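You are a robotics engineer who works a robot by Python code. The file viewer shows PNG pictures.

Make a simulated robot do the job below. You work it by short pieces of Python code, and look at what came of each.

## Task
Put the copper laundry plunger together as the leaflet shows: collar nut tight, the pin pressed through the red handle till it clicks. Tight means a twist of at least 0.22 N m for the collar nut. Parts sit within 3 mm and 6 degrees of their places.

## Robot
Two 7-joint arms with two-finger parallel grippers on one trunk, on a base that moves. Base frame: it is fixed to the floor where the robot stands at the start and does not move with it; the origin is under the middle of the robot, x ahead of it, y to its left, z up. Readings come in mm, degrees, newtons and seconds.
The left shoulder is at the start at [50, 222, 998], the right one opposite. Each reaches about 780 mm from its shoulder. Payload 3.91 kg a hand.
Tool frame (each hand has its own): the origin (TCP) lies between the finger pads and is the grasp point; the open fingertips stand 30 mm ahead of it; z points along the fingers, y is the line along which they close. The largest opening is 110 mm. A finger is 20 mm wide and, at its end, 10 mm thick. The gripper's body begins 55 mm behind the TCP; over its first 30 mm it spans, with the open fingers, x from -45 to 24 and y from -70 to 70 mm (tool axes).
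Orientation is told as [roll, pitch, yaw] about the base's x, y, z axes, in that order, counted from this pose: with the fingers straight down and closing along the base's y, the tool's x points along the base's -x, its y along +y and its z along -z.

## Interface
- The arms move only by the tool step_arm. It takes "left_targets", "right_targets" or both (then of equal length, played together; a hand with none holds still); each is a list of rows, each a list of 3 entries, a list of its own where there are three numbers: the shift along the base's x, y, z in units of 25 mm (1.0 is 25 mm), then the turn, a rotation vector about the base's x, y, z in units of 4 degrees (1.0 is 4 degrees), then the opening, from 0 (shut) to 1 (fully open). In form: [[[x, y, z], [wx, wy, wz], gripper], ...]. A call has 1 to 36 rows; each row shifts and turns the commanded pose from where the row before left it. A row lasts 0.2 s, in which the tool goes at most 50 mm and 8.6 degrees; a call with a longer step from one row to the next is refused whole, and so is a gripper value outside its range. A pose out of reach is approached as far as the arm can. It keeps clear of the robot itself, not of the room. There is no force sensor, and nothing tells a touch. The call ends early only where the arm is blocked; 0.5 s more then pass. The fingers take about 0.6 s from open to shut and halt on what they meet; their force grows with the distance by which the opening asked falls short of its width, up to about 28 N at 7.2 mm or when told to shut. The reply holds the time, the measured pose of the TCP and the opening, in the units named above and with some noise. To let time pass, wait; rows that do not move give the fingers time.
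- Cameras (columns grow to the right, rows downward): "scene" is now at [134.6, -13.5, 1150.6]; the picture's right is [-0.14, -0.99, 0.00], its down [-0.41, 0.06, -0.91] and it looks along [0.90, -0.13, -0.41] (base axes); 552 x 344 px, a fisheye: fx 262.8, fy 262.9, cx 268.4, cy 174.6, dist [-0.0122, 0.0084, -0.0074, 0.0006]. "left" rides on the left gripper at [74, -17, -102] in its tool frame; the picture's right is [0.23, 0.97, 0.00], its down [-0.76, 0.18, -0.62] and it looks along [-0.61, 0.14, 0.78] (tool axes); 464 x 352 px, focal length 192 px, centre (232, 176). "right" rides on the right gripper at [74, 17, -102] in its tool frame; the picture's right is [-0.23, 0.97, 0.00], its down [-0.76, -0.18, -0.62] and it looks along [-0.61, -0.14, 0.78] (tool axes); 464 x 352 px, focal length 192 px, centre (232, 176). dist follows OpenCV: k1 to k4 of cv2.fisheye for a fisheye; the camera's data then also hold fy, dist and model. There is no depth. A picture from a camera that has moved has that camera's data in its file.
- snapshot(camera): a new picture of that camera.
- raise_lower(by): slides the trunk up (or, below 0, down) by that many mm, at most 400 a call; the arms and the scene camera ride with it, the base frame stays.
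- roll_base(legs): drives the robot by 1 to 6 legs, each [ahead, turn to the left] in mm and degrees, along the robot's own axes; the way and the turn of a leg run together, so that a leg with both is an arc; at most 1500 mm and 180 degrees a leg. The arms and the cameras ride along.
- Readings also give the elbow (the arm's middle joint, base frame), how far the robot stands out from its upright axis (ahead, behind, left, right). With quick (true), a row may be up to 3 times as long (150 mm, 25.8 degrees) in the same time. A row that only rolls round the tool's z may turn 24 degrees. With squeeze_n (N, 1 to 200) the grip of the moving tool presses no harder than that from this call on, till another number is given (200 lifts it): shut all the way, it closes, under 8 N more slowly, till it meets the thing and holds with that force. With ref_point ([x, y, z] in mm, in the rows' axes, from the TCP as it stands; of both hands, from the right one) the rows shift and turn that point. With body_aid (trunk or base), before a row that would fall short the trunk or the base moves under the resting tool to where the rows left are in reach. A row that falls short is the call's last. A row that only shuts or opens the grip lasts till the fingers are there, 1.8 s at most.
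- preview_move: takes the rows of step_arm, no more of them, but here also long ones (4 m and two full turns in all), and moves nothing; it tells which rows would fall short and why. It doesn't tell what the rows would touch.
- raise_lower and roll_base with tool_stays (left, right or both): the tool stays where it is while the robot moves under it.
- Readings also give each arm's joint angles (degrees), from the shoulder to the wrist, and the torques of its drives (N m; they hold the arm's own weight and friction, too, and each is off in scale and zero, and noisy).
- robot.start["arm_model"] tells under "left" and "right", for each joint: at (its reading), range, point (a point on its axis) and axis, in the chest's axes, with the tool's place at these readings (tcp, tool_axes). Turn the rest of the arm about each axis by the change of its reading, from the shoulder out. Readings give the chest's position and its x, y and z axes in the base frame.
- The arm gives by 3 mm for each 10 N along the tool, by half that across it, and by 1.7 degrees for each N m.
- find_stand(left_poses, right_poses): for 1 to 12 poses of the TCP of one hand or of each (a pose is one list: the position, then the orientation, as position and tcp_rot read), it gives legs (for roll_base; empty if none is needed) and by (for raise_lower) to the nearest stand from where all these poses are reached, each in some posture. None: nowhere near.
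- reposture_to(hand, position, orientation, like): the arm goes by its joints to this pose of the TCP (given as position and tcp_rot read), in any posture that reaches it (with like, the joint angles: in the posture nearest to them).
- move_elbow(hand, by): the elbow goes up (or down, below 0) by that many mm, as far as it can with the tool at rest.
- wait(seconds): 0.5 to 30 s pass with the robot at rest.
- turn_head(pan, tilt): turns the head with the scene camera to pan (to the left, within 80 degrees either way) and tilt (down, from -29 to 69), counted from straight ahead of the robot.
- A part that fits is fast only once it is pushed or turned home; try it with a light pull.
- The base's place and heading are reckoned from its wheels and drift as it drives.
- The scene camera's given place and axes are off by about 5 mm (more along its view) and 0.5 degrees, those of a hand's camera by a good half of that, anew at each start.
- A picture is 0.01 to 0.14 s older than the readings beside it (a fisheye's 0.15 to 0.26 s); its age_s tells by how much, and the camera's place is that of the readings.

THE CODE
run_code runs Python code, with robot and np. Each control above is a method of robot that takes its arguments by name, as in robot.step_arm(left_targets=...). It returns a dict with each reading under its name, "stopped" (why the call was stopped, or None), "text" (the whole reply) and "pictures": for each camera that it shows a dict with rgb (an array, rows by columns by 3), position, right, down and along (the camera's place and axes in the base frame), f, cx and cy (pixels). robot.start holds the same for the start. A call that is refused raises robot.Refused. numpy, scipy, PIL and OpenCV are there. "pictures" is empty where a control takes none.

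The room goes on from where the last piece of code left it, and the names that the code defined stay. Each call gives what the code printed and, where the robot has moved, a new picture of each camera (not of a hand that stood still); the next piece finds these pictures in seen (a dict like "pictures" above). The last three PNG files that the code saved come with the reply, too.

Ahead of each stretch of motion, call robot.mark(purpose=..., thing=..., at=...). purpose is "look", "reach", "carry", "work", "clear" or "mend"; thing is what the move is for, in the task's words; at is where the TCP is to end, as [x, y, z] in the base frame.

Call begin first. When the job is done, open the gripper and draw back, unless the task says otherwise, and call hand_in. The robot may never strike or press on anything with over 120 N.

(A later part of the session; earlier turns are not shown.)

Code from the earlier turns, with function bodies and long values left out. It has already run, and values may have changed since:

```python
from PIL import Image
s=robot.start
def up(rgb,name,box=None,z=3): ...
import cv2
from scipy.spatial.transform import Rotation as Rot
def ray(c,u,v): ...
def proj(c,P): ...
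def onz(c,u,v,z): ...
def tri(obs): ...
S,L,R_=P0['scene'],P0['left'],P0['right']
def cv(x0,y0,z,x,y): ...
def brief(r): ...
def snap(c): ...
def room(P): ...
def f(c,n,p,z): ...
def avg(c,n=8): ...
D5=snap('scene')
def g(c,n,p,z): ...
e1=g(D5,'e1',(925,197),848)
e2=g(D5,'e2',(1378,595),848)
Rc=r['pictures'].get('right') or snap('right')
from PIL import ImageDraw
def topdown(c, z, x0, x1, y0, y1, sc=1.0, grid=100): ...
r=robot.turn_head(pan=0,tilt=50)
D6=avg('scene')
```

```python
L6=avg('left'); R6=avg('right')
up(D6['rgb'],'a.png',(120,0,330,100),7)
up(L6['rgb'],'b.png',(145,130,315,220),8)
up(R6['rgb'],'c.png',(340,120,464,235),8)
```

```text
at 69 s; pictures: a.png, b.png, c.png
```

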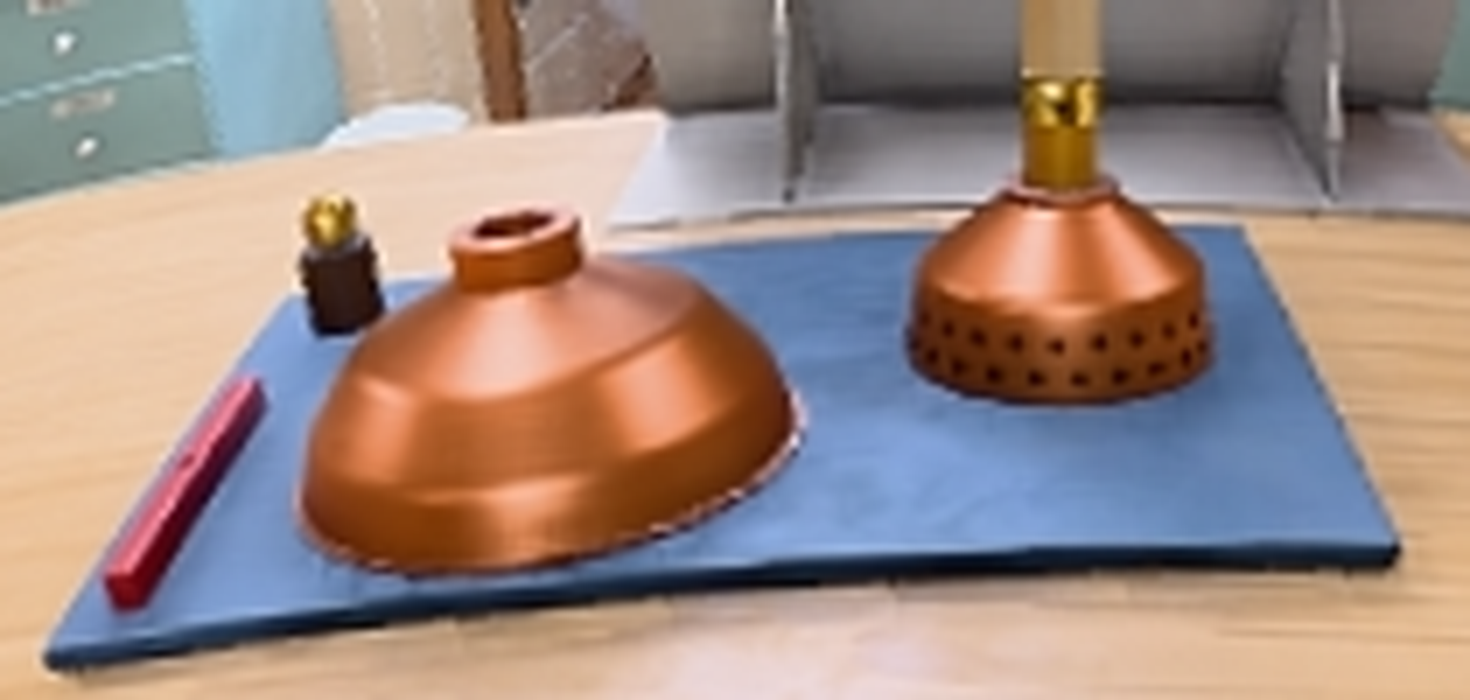

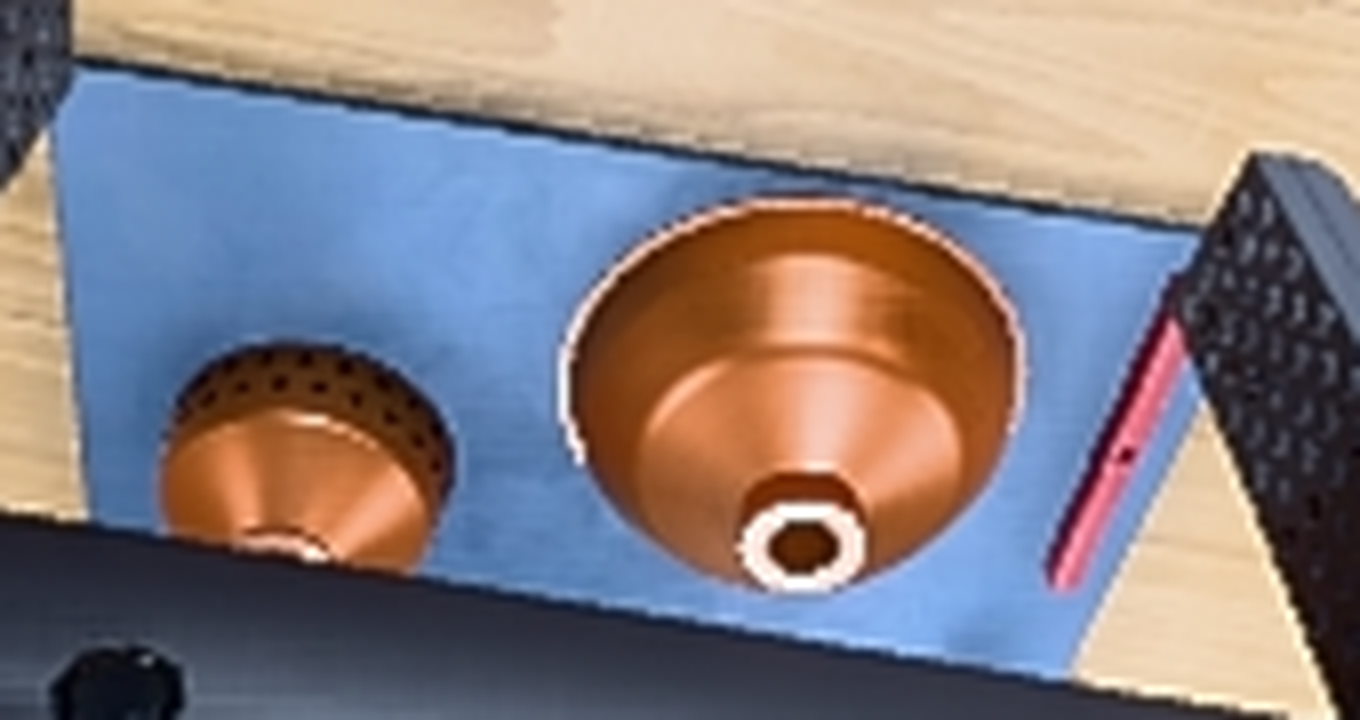

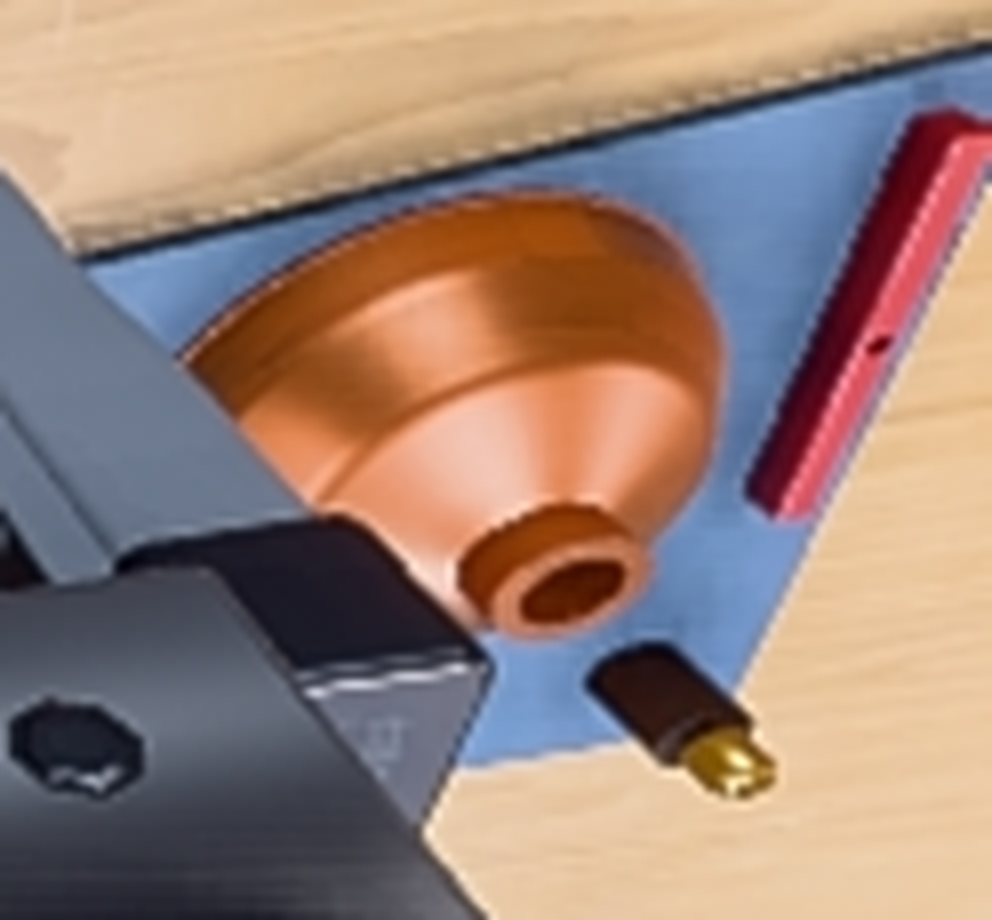

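```python
sA=lambda x,y:(D6,*cv(120,0,7,x,y)); lA=lambda x,y:(L6,*cv(145,130,8,x,y)); rA=lambda x,y:(R6,*cv(340,120,8,x,y))
print('neck',tri([sA(515,228),lA(803,547),rA(573,590)]))
print('hole',tri([sA(187,461),lA(1126,454),rA(879,346)]))
print('hfar',tri([sA(247,380),lA(1066,588),rA(795,517)]))
print('hnear',tri([sA(122,574),rA(970,130)]))
print('pin',tri([sA(329,220),rA(732,763)]))
print('cone top',tri([sA(1061,186),lA(282,562)]))
print('matNR',tri([sA(1398,541),lA(48,66)]))
for z in(855,860,865):
    print(z,[onz(*lA(*p),z) for p in [(562,385),(1027,375),(812,193)]],[onz(*sA(*p),z) for p in [(297,515),(806,420),(440,577)]])
    print('  cone',[onz(*sA(*p),z) for p in [(906,350),(1215,350),(1070,403)]],[onz(*lA(*p),z) for p in [(300,342)]])
```

```text
neck (array([808.6,  45. , 929.4]), [array([ 1.8, -0.4]), array([1.6, 0.2]), array([-0.2, -0.3])])
hole (array([781.6, 168.8, 863.6]), [array([ 1.7, -0.2]), array([1.3, 0.3]), array([ 0.2, -0.4])])
hfar (array([856.3, 184.7, 860.6]), [array([ 1.4, -0.3]), array([1.3, 0.2]), array([-0.2, -0.3])])
hnear (array([711.1, 159.9, 858.7]), [array([0.5, 0.4]), array([0.9, 0.1])])
pin (array([952.7, 192.7, 889.4]), [array([0.4, 0.3]), array([0.7, 0.2])])
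cone top (array([ 890.2, -117.8,  915.3]), [array([ 2.1, -0.4]), array([ 1.8, -0. ])])
matNR (array([ 761.1, -230.7,  852.8]), [array([ 1.8, -0.3]), array([1.6, 0.2])])
855 [array([829.7, -43. , 855. ]), array([766.4, 116.3, 855. ]), array([721. ,  11.8, 855. ])] [array([752.2, 117.1, 855. ]), array([814.2, -38.8, 855. ]), array([709.3,  48. , 855. ])]
  cone [array([875.3, -60.6, 855. ]), array([ 889. , -167.5,  855. ]), array([ 834.5, -122.4,  855. ])] [array([ 843., -138.,  855.])]
860 [array([825.7, -43.9, 860. ]), array([763.1, 113.7, 860. ]), array([718.2,  10.3, 860. ])] [array([742.8, 111.3, 860. ]), array([803.7, -41.6, 860. ]), array([700.8,  43.5, 860. ])]
  cone [array([863.6, -63. , 860. ]), array([ 877. , -167.8,  860. ]), array([ 823.6, -123.6,  860. ])] [array([ 838.8, -137.7,  860. ])]
865 [array([821.6, -44.7, 865. ]), array([759.8, 111. , 865. ]), array([715.5,   8.9, 865. ])] [array([733.5, 105.5, 865. ]), array([793.1, -44.3, 865. ]), array([692.3,  39.1, 865. ])]
  cone [array([851.8, -65.3, 865. ]), array([ 865., -168.,  865.]), array([ 812.6, -124.7,  865. ])] [array([ 834.7, -137.5,  865. ])]
at 69 s; pictures: none, as the robot has not moved
```

```python
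from scipy.optimize import least_squares
AM=s['arm_model']
R0=np.diag([-1.,1,-1])
def rpy2R(e): return Rot.from_euler('xyz',e,degrees=True).as_matrix()@R0
def R2rpy(R): return Rot.from_matrix(R@R0.T).as_euler('xyz',degrees=True)
def Rz(a): return Rot.from_euler('z',a,degrees=True).as_matrix()
def tool(az,t,camup=True):
    # fingers point along azimuth az, t degrees below the horizontal
    a,tt=np.radians(az),np.radians(t)
    z=np.array([np.cos(a)*np.cos(tt),np.sin(a)*np.cos(tt),-np.sin(tt)])
    x=np.array([np.cos(a)*np.sin(tt),np.sin(a)*np.sin(tt),np.cos(tt)])
    if not camup: x=-x
    return np.stack([x,np.cross(z,x),z],1)
def rodr(a,th):
    K=np.array([[0,-a[2],a[1]],[a[2],0,-a[0]],[-a[1],a[0],0]]); return np.eye(3)+np.sin(th)*K+(1-np.cos(th))*K@K
AMx={h:dict(at=np.array(AM[h]['at']),pt=np.array(AM[h]['point']),ax=np.array([np.array(a)/np.linalg.norm(a) for a in AM[h]['axis']]),tcp=np.array(AM[h]['tcp']),R=np.array(AM[h]['tool_axes']).T,rng=np.array(AM[h]['range'])) for h in AM}
def fk(h,q,full=False):
    m=AMx[h];R=np.eye(3);t=np.zeros(3);pts=[];axs=[]
    for i in range(7):
        pts.append(R@m['pt'][i]+t);axs.append(R@m['ax'][i])
        Ri=rodr(m['ax'][i],np.radians(q[i]-m['at'][i]))
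        t=R@(m['pt'][i]-Ri@m['pt'][i])+t;R=R@Ri
    if full: return R@m['tcp']+t,R@m['R'],np.array(pts),np.array(axs)
    return R@m['tcp']+t,R@m['R']
def ik(h,p,R,q0,w=0.02,qref=None):
    m=AMx[h]; qref=np.array(q0 if qref is None else qref)
    def res(q):
        P,Q=fk(h,q); return np.r_[P-p,3*np.degrees(Rot.from_matrix(Q@R.T).as_rotvec()),w*(q-qref)]
    o=least_squares(res,np.clip(q0,m['rng'][:,0]+1,m['rng'][:,1]-1),bounds=(m['rng'][:,0],m['rng'][:,1]),max_nfev=60)
    return o.x,np.linalg.norm(o.fun[:6])
print(fk('left',[0]*7,True)[:3]); print(fk('right',[0]*7)[:2])
print(fk('left',r['left_joint angles'])[0], np.array(r['chest axes'])@(np.array(r['left_position'])-r['chest position']))
# chest-frame poses: chest 110 further on and 130 higher
ch=np.array(r['chest position'])+Rz(6.8)@[110,0,130]
loc=lambda P:Rz(-6.8)@(np.array(P,float)-ch)
for n,P in dict(bell=(806,43,922),cone=(892,-116,1000),work=(800,-130,1060),handle=(781,168,857),pin=(952,192,889),nut=(985,-100,857)).items(): print(n,loc(P))
pv=robot.preview_move(right_targets=[[[2,0,0],[0,0,0],1]]); print(pv)
```

```text
(array([  50.1,  222.2, -775.6]), array([[-1.,  0.,  0.],
       [ 0.,  1., -0.],
       [-0., -0., -1.]]), array([[  50. ,  157.8,    0. ],
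       [  50. ,  222.2,    0. ],
       [  50. ,  222.2,  -89.3],
       [  69.9,  222.3, -297.6],
       [  50. ,  222.3, -389.7],
       [  50. ,  222.3, -585.6],
       [  50.1,  222.3, -640.6]]))
(array([  50. , -222.2, -775.7]), array([[-1.,  0.,  0.],
       [ 0.,  1., -0.],
       [-0., -0., -1.]]))
[400.2  55.7 197.3] [401.2  55.3 198.1]
bell [ 565.6  158.5 -206.3]
cone [ 632.2   -9.5 -128.3]
work [539.2 -12.6 -68.3]
handle [ 555.6  285.6 -271.3]
pin [ 728.2  289.2 -239.3]
nut [ 726.4   -4.7 -271.3]
{'stopped': None, 'text': 'every row is in reach', 'every row is in reach': '', 'pictures': {}}
at 69 s; pictures: scene
```

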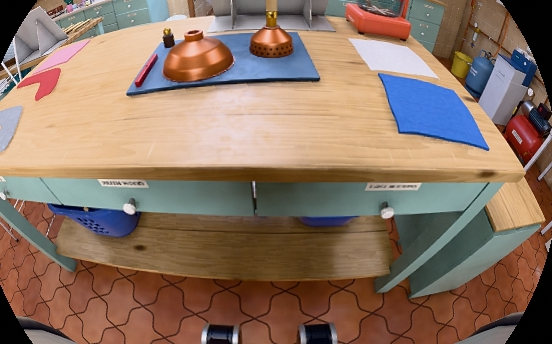

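```python
rng=np.random.default_rng(0)
def fam(h,p,R,n=40):
    m=AMx[h];out=[]
    for _ in range(n):
        q0=rng.uniform(m['rng'][:,0],m['rng'][:,1])
        q,e=ik(h,p,R,q0,w=0.002)
        if e<1:
            mar=np.min(np.minimum(q-m['rng'][:,0],m['rng'][:,1]-q))
            out.append((q,mar,fk(h,q,True)[2][3]))
    out.sort(key=lambda o:(o[2][2]))
    return out
def show(h,p,R,n=40):
    last=None
    for q,mar,e in fam(h,np.array(p,float),R,n):
        if last is None or np.abs(q-last).max()>20:
            print('  ',np.round(q),'mar',round(mar),'elbow',np.round(e)); last=q
def tcp_for(g,R,d): return np.array(g,float)-R[:,2]*d
for n,h,g,R in [('R shaft','right',(632,-10,-128),tool(25,25)),('L bell','left',(566,158,-206),tool(-15,30)),('R nut','right',(726,-5,-271),tool(20,35)),('R nut hold','right',(539,-13,-190),tool(45,30)),('L top','left',(539,-13,-80),tool(0,90))]:
    print(n); show(h,tcp_for(g,R,15),R)
```

```text
R shaft
   [ 38. -13. -12.  92.   6. -67. 172.] mar 0 elbow [ 242. -150. -216.]
   [  45.    5.  -32.   92. -164.   63.   14.] mar 0 elbow [ 273. -239. -198.]
   [  53.   15.  -46.   92.   22.  -59. -151.] mar 21 elbow [ 292. -287. -162.]
   [  53.   15.  -46.   92. -158.   59.   29.] mar 6 elbow [ 292. -287. -162.]
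   [  68.   24.  -67.   92. -153.   52.   47.] mar 11 elbow [ 311. -327.  -99.]
   [ 105.   23. -118.   92. -154.   35.   93.] mar 10 elbow [ 325. -320.   62.]
   [ 123.    6. -147.   92.   10.  -27.  -40.] mar 0 elbow [ 309. -243.  147.]
L bell
   [ 19.   0.  -4. 112.  11. -71. 172.] mar 0 elbow [ 164.  223. -276.]
   [  21.   17.  -16.  112. -164.   67.   10.] mar 0 elbow [ 173.  302. -260.]
   [ 20. -19.  10. 112.   4. -74. 151.] mar 4 elbow [ 164.  127. -259.]
   [  26.   28.  -27.  112.   19.  -63. -157.] mar 15 elbow [ 184.  355. -231.]
   [  29.   32.  -31.  112. -161.   62.   27.] mar 3 elbow [ 189.  370. -219.]
   [  49.   48.  -60.  112. -159.   54.   53.] mar 5 elbow [ 218.  430. -133.]
   [  66.   52.  -81.  112. -161.   50.   67.] mar 3 elbow [235. 443. -78.]
   [  74.   52.  -91.  112.   18.  -48. -106.] mar 32 elbow [242. 444. -54.]
   [  75.   52.  -92.  112. -162.   48.   75.] mar 2 elbow [243. 444. -52.]
   [  93.   49. -114.  112.   15.  -45.  -89.] mar 32 elbow [259. 435.   3.]
   [-64. 146.  33. 112.   4. -40. -55.] mar 1 elbow [284. 379.  97.]
R nut
   [ 53. -18.   1.  40.  -2. -40. 169.] mar 3 elbow [ 288. -132. -155.]
   [  56.   -6.  -33.   40. -164.   38.    9.] mar 0 elbow [ 304. -180. -150.]
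   [ 54. -23.  16.  40. -10. -39. 161.] mar 0 elbow [ 284. -111. -148.]
   [  58.   -4.  -41.   40. -159.   37.   14.] mar 5 elbow [ 309. -189. -144.]
   [  69.    3.  -76.   40. -141.   31.   34.] mar 23 elbow [ 329. -217. -104.]
   [  69.    3.  -77.   40.   40.  -30. -146.] mar 26 elbow [ 330. -218. -102.]
   [  70.    3.  -80.   40. -139.   30.   36.] mar 25 elbow [ 331. -218.  -99.]
   [  70.    3.  -81.   40.   42.  -30. -143.] mar 26 elbow [ 332. -219.  -97.]
   [  71.    3.  -84.   40. -137.   29.   38.] mar 26 elbow [ 333. -219.  -94.]
   [  72.    3.  -87.   40.   45.  -28. -140.] mar 26 elbow [ 335. -220.  -89.]
   [  73.    3.  -88.   40. -135.   28.   40.] mar 26 elbow [ 335. -220.  -88.]
   [  75.    3.  -93.   40.   48.  -27. -137.] mar 26 elbow [ 337. -220.  -81.]
   [  81.    2. -112.   40. -123.   21.   53.] mar 25 elbow [ 343. -214.  -54.]
   [  89.   -4. -139.   40.   68.  -12. -110.] mar 8 elbow [ 346. -190.  -20.]
R nut hold
   [ 26.  -0. -16. 106.  31. -74. 161.] mar 11 elbow [ 196. -217. -260.]
   [  27.    4.  -20.  106. -147.   72.  -15.] mar 17 elbow [ 202. -238. -256.]
   [ 27.   5. -20. 106.  33. -72. 165.] mar 7 elbow [ 202. -239. -256.]
   [ 23. -18.  -2. 106.  21. -82. 144.] mar 5 elbow [ 177. -130. -253.]
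   [  30.   11.  -25.  106. -144.   68.   -9.] mar 20 elbow [ 211. -269. -247.]
   [ 30.  11. -26. 106.  36. -67. 172.] mar 0 elbow [ 212. -272. -245.]
   [  44.   29.  -48.  106.   43.  -53. -168.] mar 4 elbow [ 245. -352. -184.]
   [  52.   34.  -59.  106. -137.   47.   21.] mar 27 elbow [ 259. -374. -149.]
   [  60.   37.  -69.  106.   43.  -42. -152.] mar 20 elbow [ 269. -386. -119.]
   [  68.   39.  -79.  106. -138.   37.   36.] mar 26 elbow [ 278. -393.  -88.]
   [  76.   39.  -89.  106.   40.  -33. -136.] mar 36 elbow [ 285. -396.  -59.]
   [  76.   39.  -90.  106. -140.   33.   45.] mar 24 elbow [ 286. -396.  -58.]
   [  99.   35. -118.  106. -158.   23.   80.] mar 6 elbow [ 303. -379.   28.]
   [ 102.   33. -122.  106.   17.  -22.  -92.] mar 25 elbow [ 304. -372.   43.]
   [ 116.   22. -142.  106.  164.   21.  136.] mar 0 elbow [ 309. -323.  108.]
   [ 118.   19. -145.  106.  -22.  -23.  -35.] mar 2 elbow [ 309. -310.  120.]
L top
   [  93.   -6.  -62.   45. -109.  112.   48.] mar 3 elbow [343. 174.  25.]
   [  98.   -4.  -74.   45.   84. -106. -131.] mar 9 elbow [342. 183.  45.]
   [ 98.  -4. -75.  45. -94. 106.  49.] mar 9 elbow [342. 183.  48.]
   [ 100.   -3.  -81.   45.   91. -104. -131.] mar 11 elbow [340. 185.  57.]
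   [105.  -3. -93.  45. -77.  98.  48.] mar 17 elbow [336. 186.  78.]
at 69 s; pictures: none, as the robot has not moved
```

```python
robot.mark(purpose="reach",thing="plunger parts",at=[675,-76,1306])
r=robot.raise_lower(by=110); brief(r)
D7=avg('scene'); L7=avg('left'); R7=avg('right'); up(D7['rgb'],'a.png',None,2.5)
print(r['stands out'],r['chest position'],D7['position'])
```

```text
stopped None | t 70.5 | base [156.0, -198.0, 6.8]
left [545.7, -92.0, 1305.0] [-0.1, 0.0, 6.9] 110.0 [148.2, 4.7, -114.1, 50.0, -34.3, 115.3, -134.4]
right [530.0, -344.4, 1260.8] [0.2, 0.2, 6.6] 109.8 [147.4, 37.0, -103.5, 84.6, -45.2, 115.4, -127.3]
[448.0, 293.0, 302.0, 455.0] [155.5, -194.8, 1108.7] [ 273.6 -180.6 1220.6]
at 71 s; pictures: scene, right, left, a.png
```

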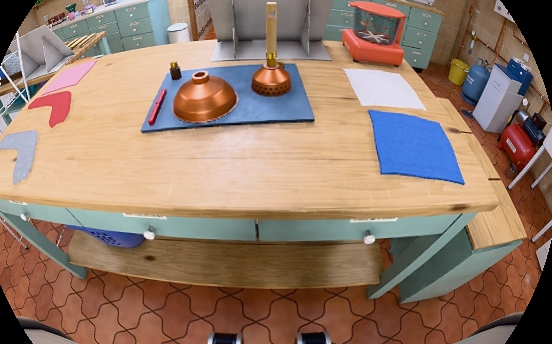

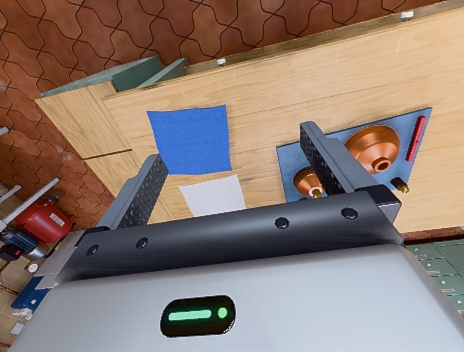

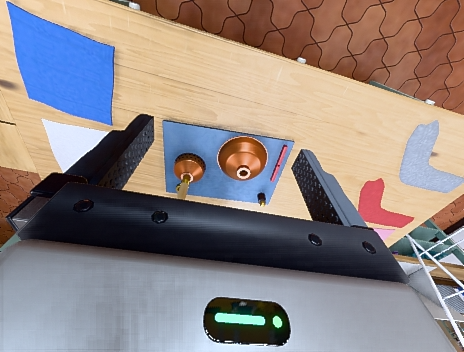

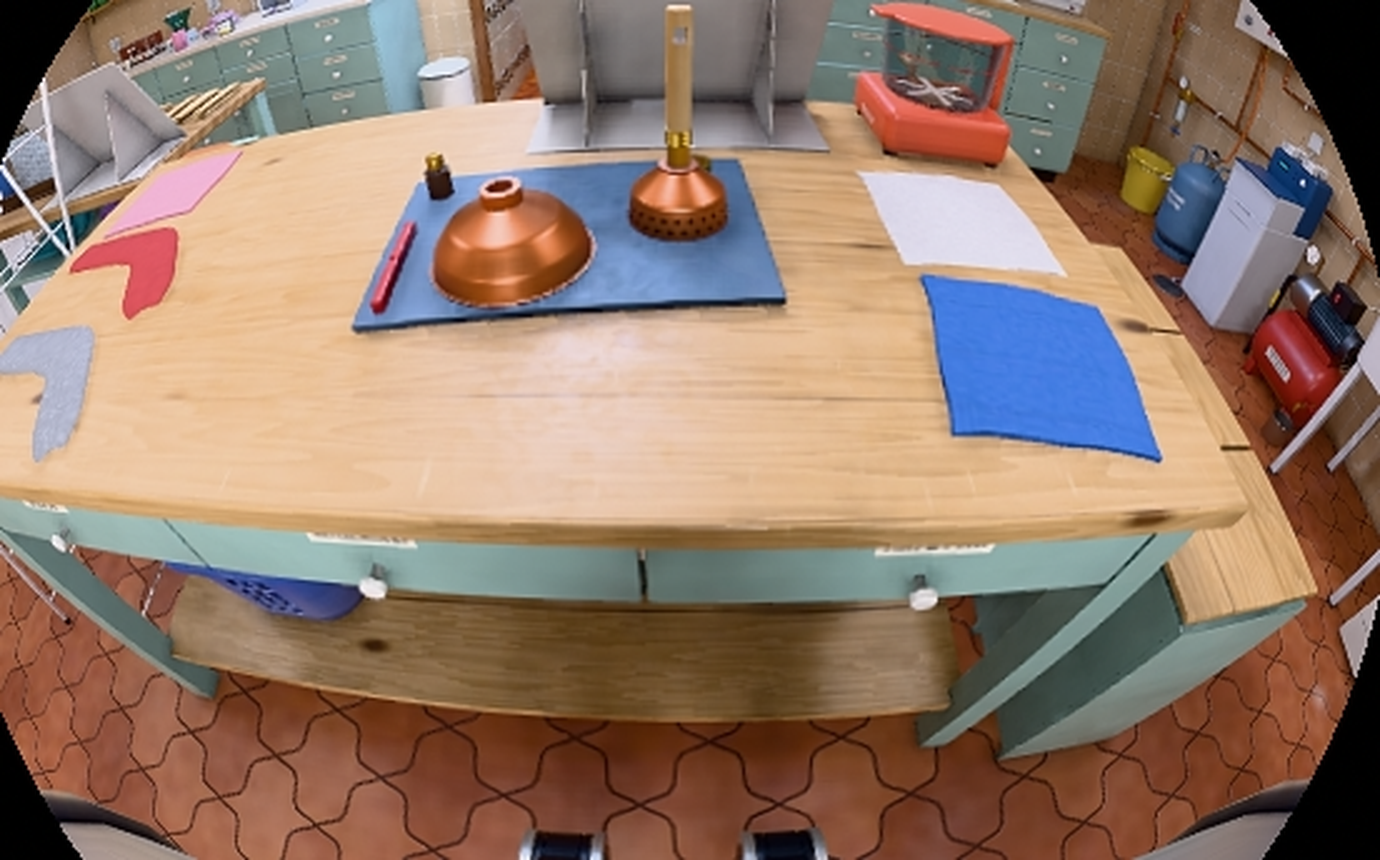

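```python
r=robot.roll_base(legs=[[130,0]]); brief(r)
r=robot.turn_head(pan=3,tilt=36)
D8=avg('scene',12); L8=avg('left',12); R8=avg('right',12)
print(r['chest position'],D8['position'])
up(D8['rgb'],'a.png',(130,70,350,250),6)
up(L8['rgb'],'b.png',(130,60,330,200),7)
up(R8['rgb'],'c.png',(250,60,464,200),7)
```

```text
stopped stopped in leg 1: the robot was blocked (the scanner: something stands in the base's way); the commanded pose is now the measured one | t 76.0 | base [267.8, -179.5, 7.0]
left [655.9, -77.0, 1304.5] [-0.1, 0.0, 7.1] 110.0 [148.1, 4.6, -114.1, 49.7, -34.4, 115.4, -134.5]
right [639.6, -329.3, 1262.6] [0.1, 0.1, 6.9] 109.8 [147.4, 37.0, -103.5, 84.5, -45.2, 115.4, -127.4]
[265.6, -180.9, 1107.1] [ 393.  -160.7 1241.7]
at 77 s; pictures: scene, right, left, a.png, b.png, c.png
```

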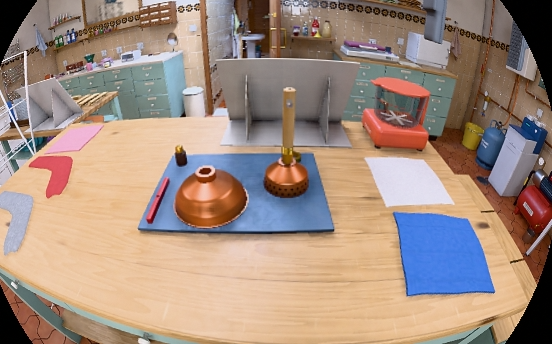

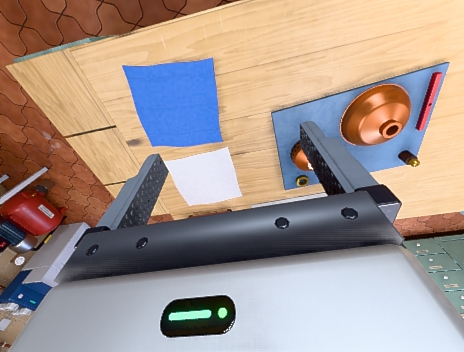

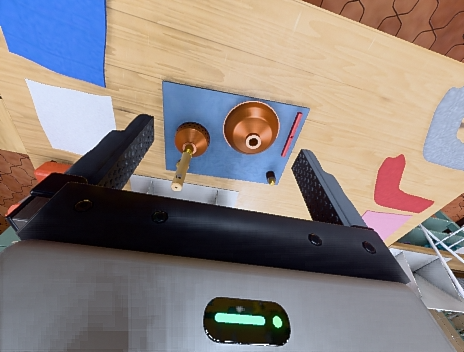

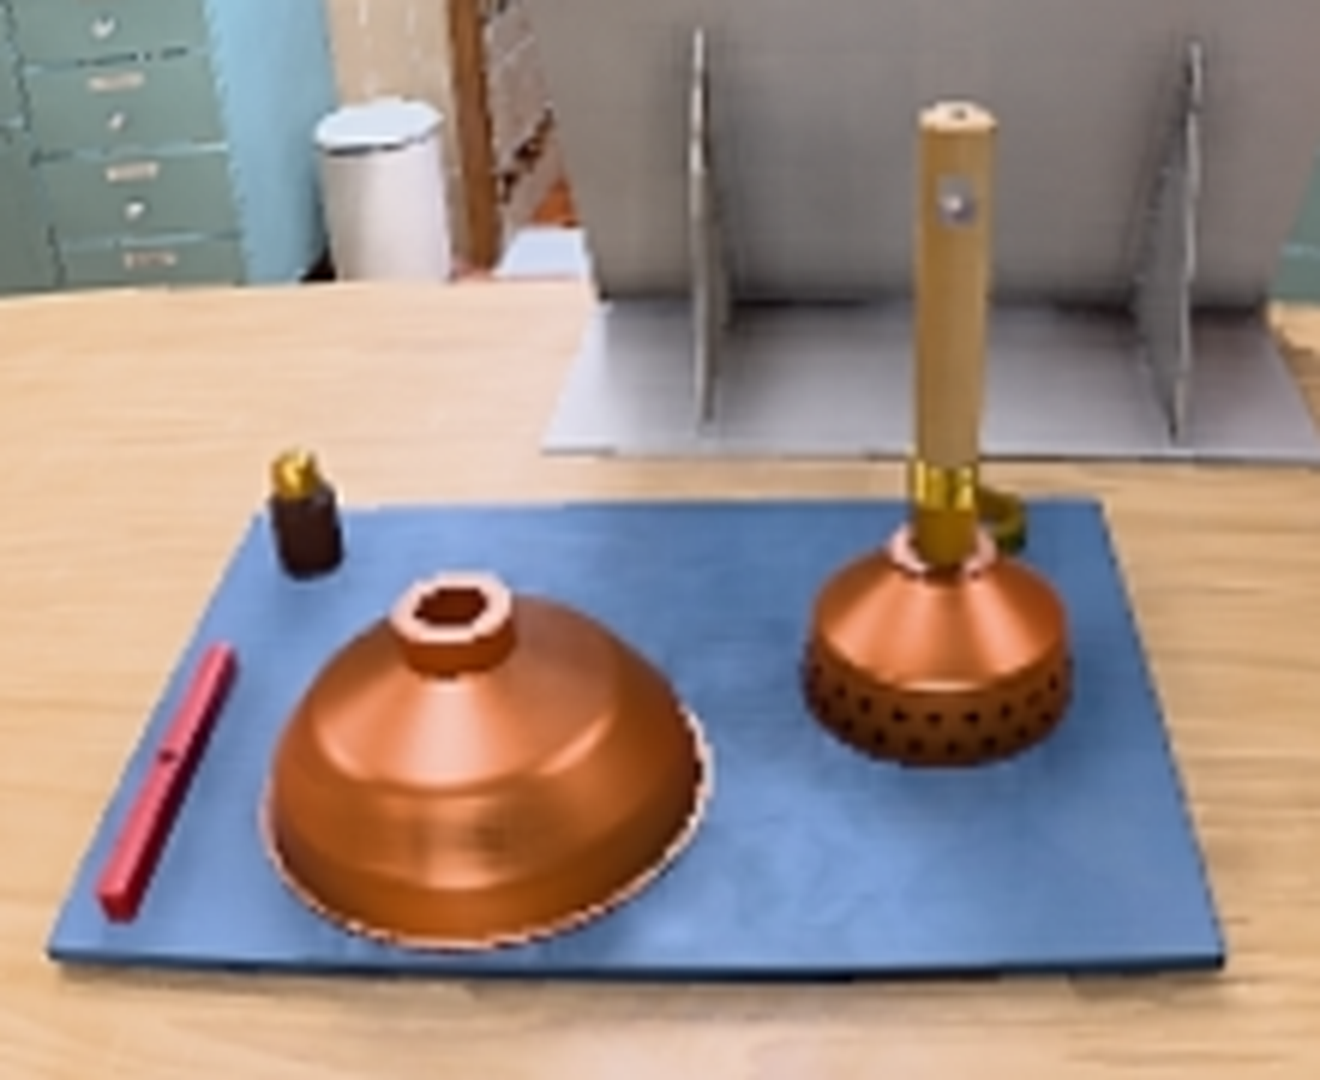

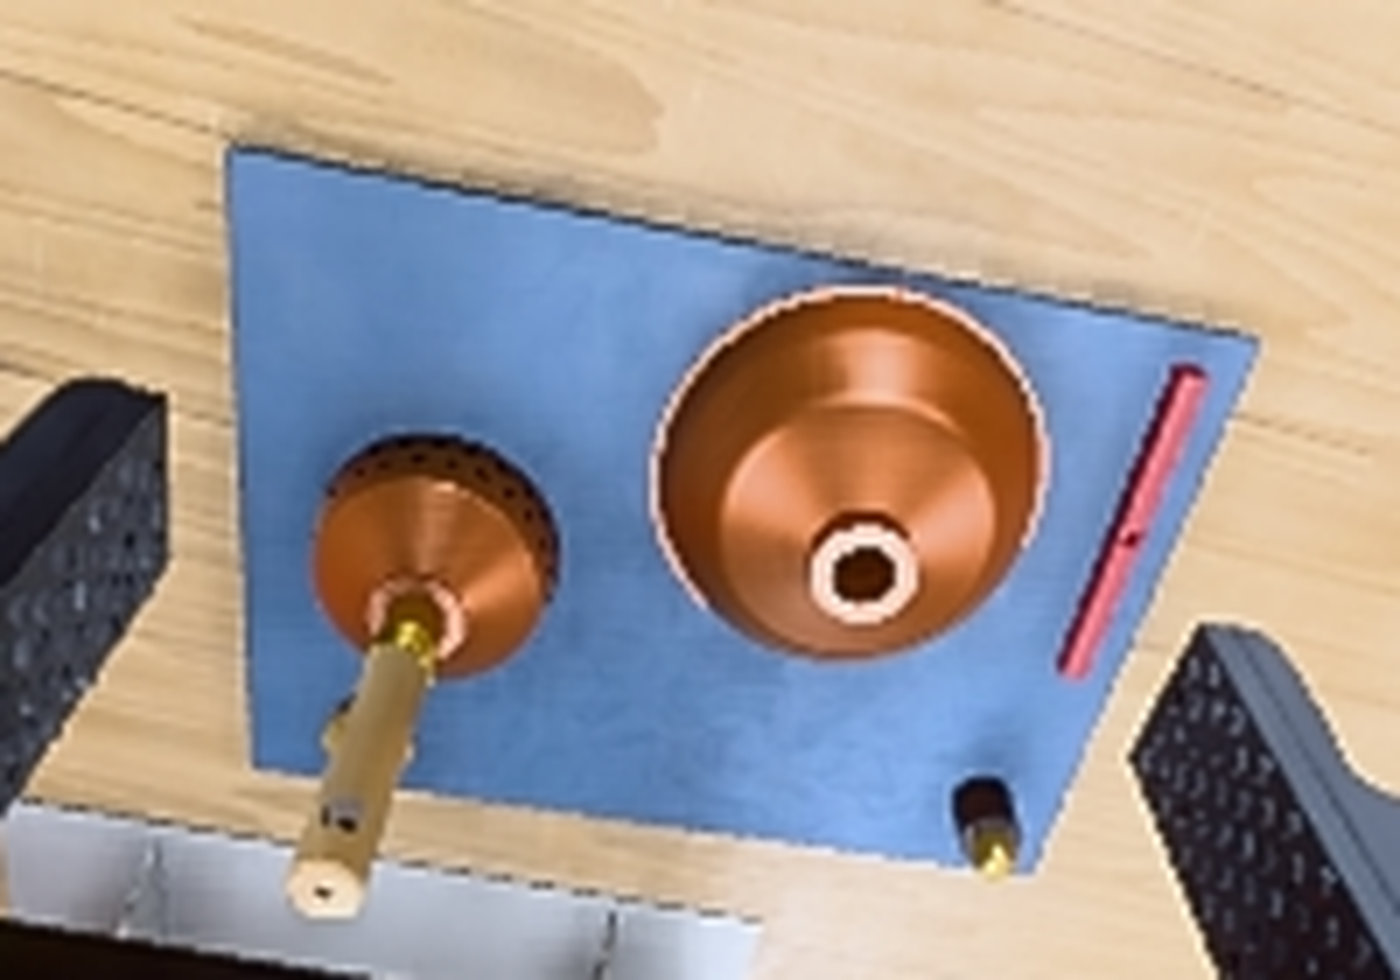

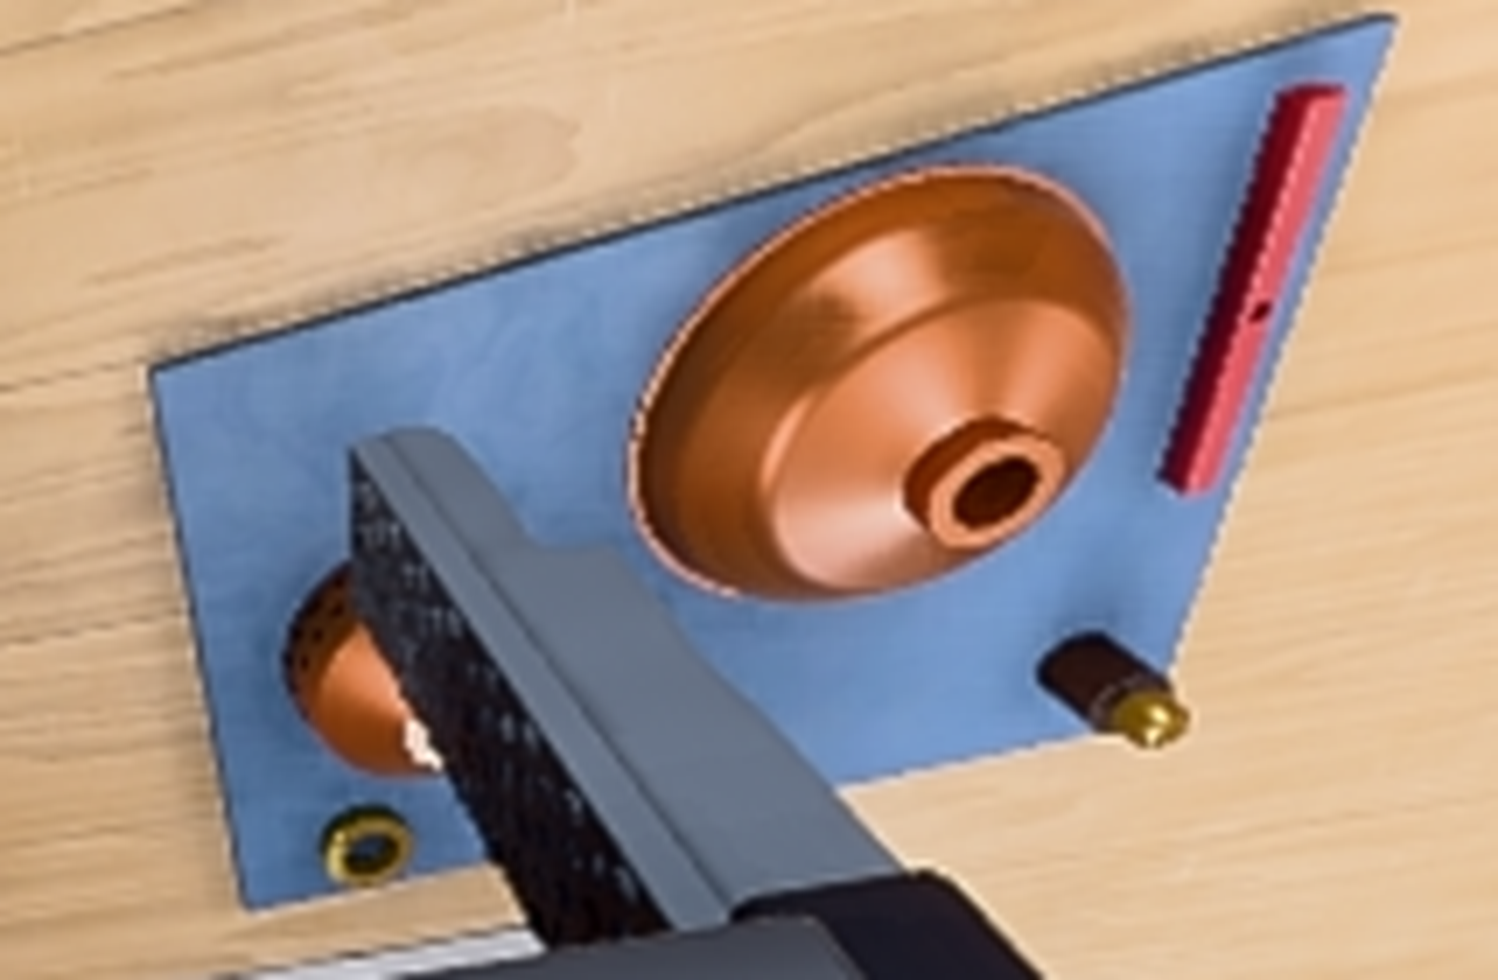

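```python
np.set_printoptions(precision=2,suppress=True)
def camR(c): 
    M=np.stack([c['right'],c['down'],c['along']],1); U,_,Vt=np.linalg.svd(M); return U@Vt
rr=robot.snapshot(camera='left')
for h,c in(('left',L8),('right',R8)):
    Rt=rpy2R(rr[h+'_tcp_rot']); p=np.array(rr[h+'_position'])
    print(h,Rt.T@(c['position']-p),(Rt.T@camR(c)).T.round(4).tolist(), rr[h+'_opening'])
    for x in(10,-10):
        for y in(-55,55): print(x,y,proj(c,p+Rt@[x,y,30]))
def mosaic(items,name):
    ims=[]
    for rgb,box,z in items:
        im=Image.fromarray(rgb).crop(box); ims.append(im.resize((im.width*z,im.height*z),Image.BICUBIC))
    o=Image.new('RGB',(sum(i.width for i in ims),max(i.height for i in ims)));x=0
    for i in ims:o.paste(i,(x,0));x+=i.width
    o.save(name)
mosaic([(L6['rgb'],(130,105,170,155),16),(L6['rgb'],(280,140,320,190),16)],'a.png')
mosaic([(R6['rgb'],(140,145,180,195),16),(R6['rgb'],(285,112,325,162),16)],'b.png')
```

```text
Traceback (most recent call last):
  File "code24", line 7, in <module>
    Rt=rpy2R(rr[h+'_tcp_rot']); p=np.array(rr[h+'_position'])
             ~~^^^^^^^^^^^^^^
KeyError: 'left_tcp_rot'
at 77 s; pictures: none, as the robot has not moved
```

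```python
print(rr.keys(), rr['text'])
for h,c in(('left',L8),('right',R8)):
    Rt=rpy2R(r[h+'_tcp_rot']); p=np.array(r[h+'_position'])
    print(h,Rt.T@(c['position']-p),(Rt.T@camR(c)).T.round(4).tolist(), r[h+'_opening'])
    for x in(10,-10):
        for y in(-55,55): print(x,y,proj(c,p+Rt@[x,y,30]))
def mosaic(items,name):
    ims=[]
    for rgb,box,z in items:
        im=Image.fromarray(rgb).crop(box); ims.append(im.resize((im.width*z,im.height*z),Image.BICUBIC))
    o=Image.new('RGB',(sum(i.width for i in ims),max(i.height for i in ims)));x=0
    for i in ims:o.paste(i,(x,0));x+=i.width
    o.save(name)
mosaic([(L8['rgb'],(130,105,170,155),16),(L8['rgb'],(280,140,320,190),16)],'a.png')
mosaic([(R8['rgb'],(140,145,180,195),16),(R6['rgb'],(285,112,325,162),16)],'b.png')
```

```text
dict_keys(['stopped', 'text', 'taken', 'pictures']) taken
left [  76.76  -17.73 -102.57] [[0.2292, 0.9734, -0.0005], [-0.7613, 0.179, -0.6232], [-0.6065, 0.1433, 0.7821]] 110.0
10 -55 [160.38 122.69]
10 55 [301.02 152.64]
-10 -55 [160.28 146.39]
-10 55 [290.7  171.92]
right [  74.69   16.25 -101.74] [[-0.2284, 0.9736, -0.001], [-0.7605, -0.1791, -0.6242], [-0.6079, -0.1418, 0.7813]] 109.8
10 -55 [162.87 150.38]
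10 55 [305.72 119.72]
-10 -55 [173.32 170.07]
-10 55 [305.61 143.98]
at 77 s; pictures: a.png, b.png
```

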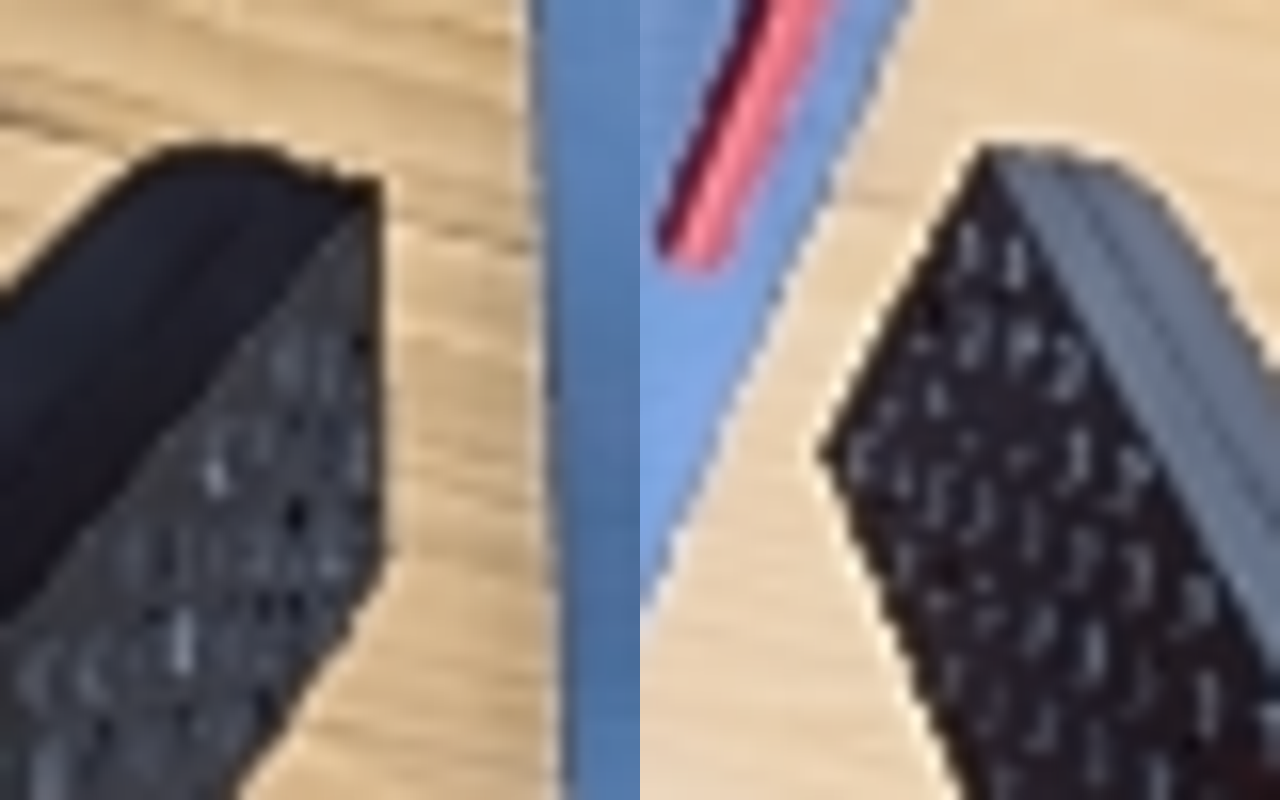

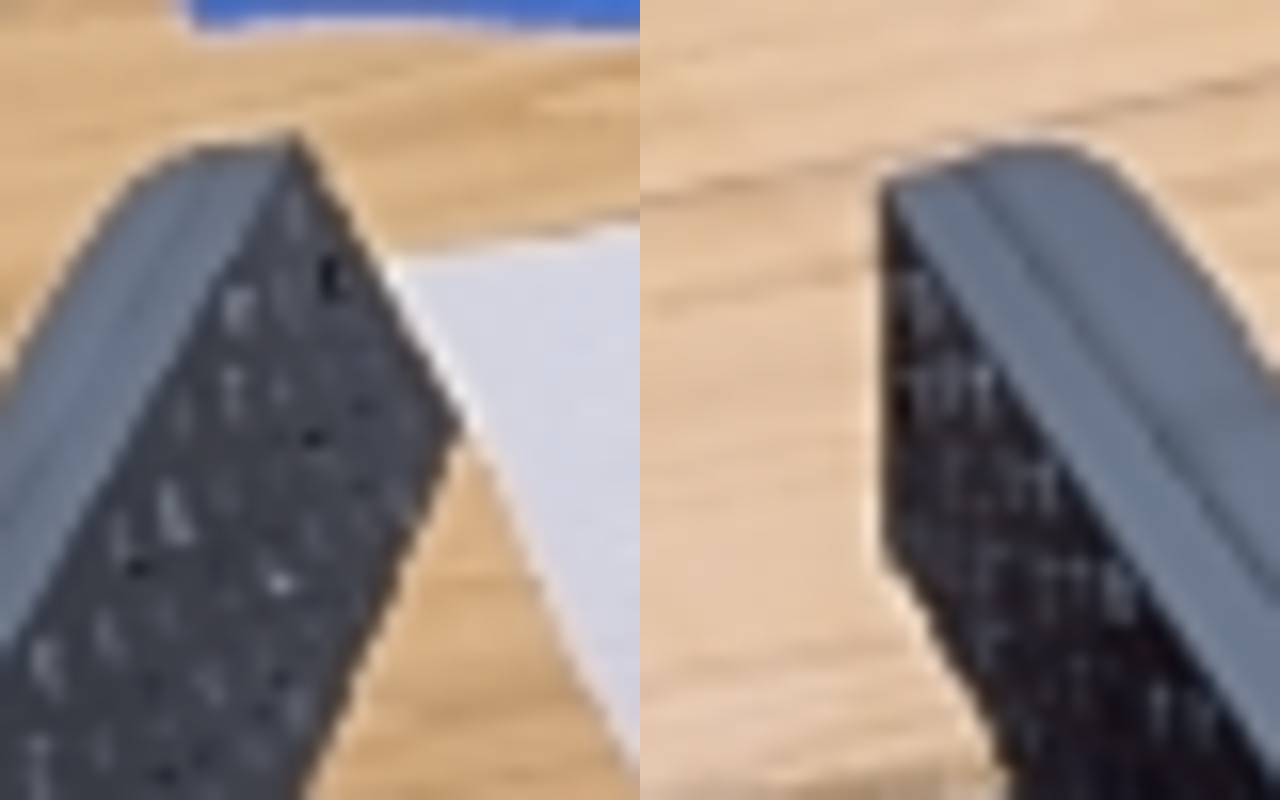

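```python
# nominal mounts
MN={}
for h in('left','right'):
    c=s['pictures'][h]; Rt=rpy2R(s[h+'_tcp_rot']); sg=-1 if h=='left' else 1
    print(h,Rt.T@(c['position']-np.array(s[h+'_position'])),(Rt.T@camR(c)).T.round(4).tolist())
    MN[h]=None
pos=np.array([74,17,-101.7])
for h,sg in(('left',-1),('right',1)):
    acc=[];accR=[]
    for c,rd in((s['pictures'][h],s),({'left':L6,'right':R6}[h],None)):
        if rd is None: rd={'left_position':[545.7,-91.8,1196.4],'left_tcp_rot':[-0.1,0,6.9],'right_position':[529.4,-343.2,1151.4],'right_tcp_rot':[0.1,0.2,6.8]}
        Rt=rpy2R(rd[h+'_tcp_rot']); acc.append(Rt.T@(c['position']-np.array(rd[h+'_position']))); accR.append(Rt.T@camR(c))
    print(acc)
    MN[h]=(np.mean(acc,0),Rot.from_matrix(np.array(accR)).mean().as_matrix())
print(MN)
def tcp_of(h,c):
    Rt=camR(c)@MN[h][1].T; return np.array(c['position'])-Rt@MN[h][0],Rt
CAL={k:np.zeros(6) for k in('scene','left','right')}
def cor(name,c,cal=None,ep=None):
    cal=CAL[name] if cal is None else cal
    R=camR(c); p=np.array(c['position'],float)+R@cal[:3]; R=R@Rot.from_rotvec(np.radians(cal[3:])).as_matrix()
    if ep is not None:
        Q=Rz(ep[2]); o=np.array([200.,-190,0]); p=Q@(p-o)+o+[ep[0],ep[1],0]; R=Q@R
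    o=dict(c); o.update(position=p,right=R[:,0],down=R[:,1],along=R[:,2]); return o
def sample(c,P,gray=False):
    uv=(proj(c,P)-0.5).astype(np.float32)
    return cv2.remap(c['rgb'].astype(np.float32),uv[...,0],uv[...,1],cv2.INTER_CUBIC,borderValue=np.nan)
def hpatch(c,P,half=25,sc=1.0):
    a=np.arange(-half,half+1e-6,1/sc); X,Y=np.meshgrid(a,a,indexing='ij')
    return sample(c,np.stack([P[0]+X,P[1]+Y,np.full_like(X,P[2])],-1))
VIEWS={'D6':('scene',D6,1),'L6':('left',L6,1),'R6':('right',R6,1),'D7':('scene',D7,1),'L7':('left',L7,1),'R7':('right',R7,1),'D8':('scene',D8,0),'L8':('left',L8,0),'R8':('right',R8,0)}
o=Image.new('RGB',(1500,1500))
for i,k in enumerate(('D8','L8')): o.paste(topdown(VIEWS[k][1],846,450,1200,-700,800,1,grid=100),(0,750*i))
o.save('a.png')
```

```text
left [  74.11  -17.15 -101.34] [[0.2263, 0.9741, 0.0001], [-0.7597, 0.1765, -0.6259], [-0.6097, 0.1415, 0.7799]]
right [  74.34   16.72 -103.04] [[-0.2269, 0.9739, -0.0003], [-0.762, -0.1777, -0.6227], [-0.6066, -0.1411, 0.7824]]
[array([  74.11,  -17.15, -101.34]), array([  74.11,  -17.4 , -100.77])]
[array([  74.34,   16.72, -103.04]), array([  74.  ,   17.72, -103.21])]
{'left': (array([  74.11,  -17.27, -101.06]), array([[ 0.23, -0.76, -0.61],
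       [ 0.97,  0.18,  0.14],
       [-0.  , -0.63,  0.78]])), 'right': (array([  74.17,   17.22, -103.13]), array([[-0.23, -0.76, -0.61],
       [ 0.97, -0.18, -0.14],
       [-0.  , -0.62,  0.78]]))}
at 77 s; pictures: a.png
```

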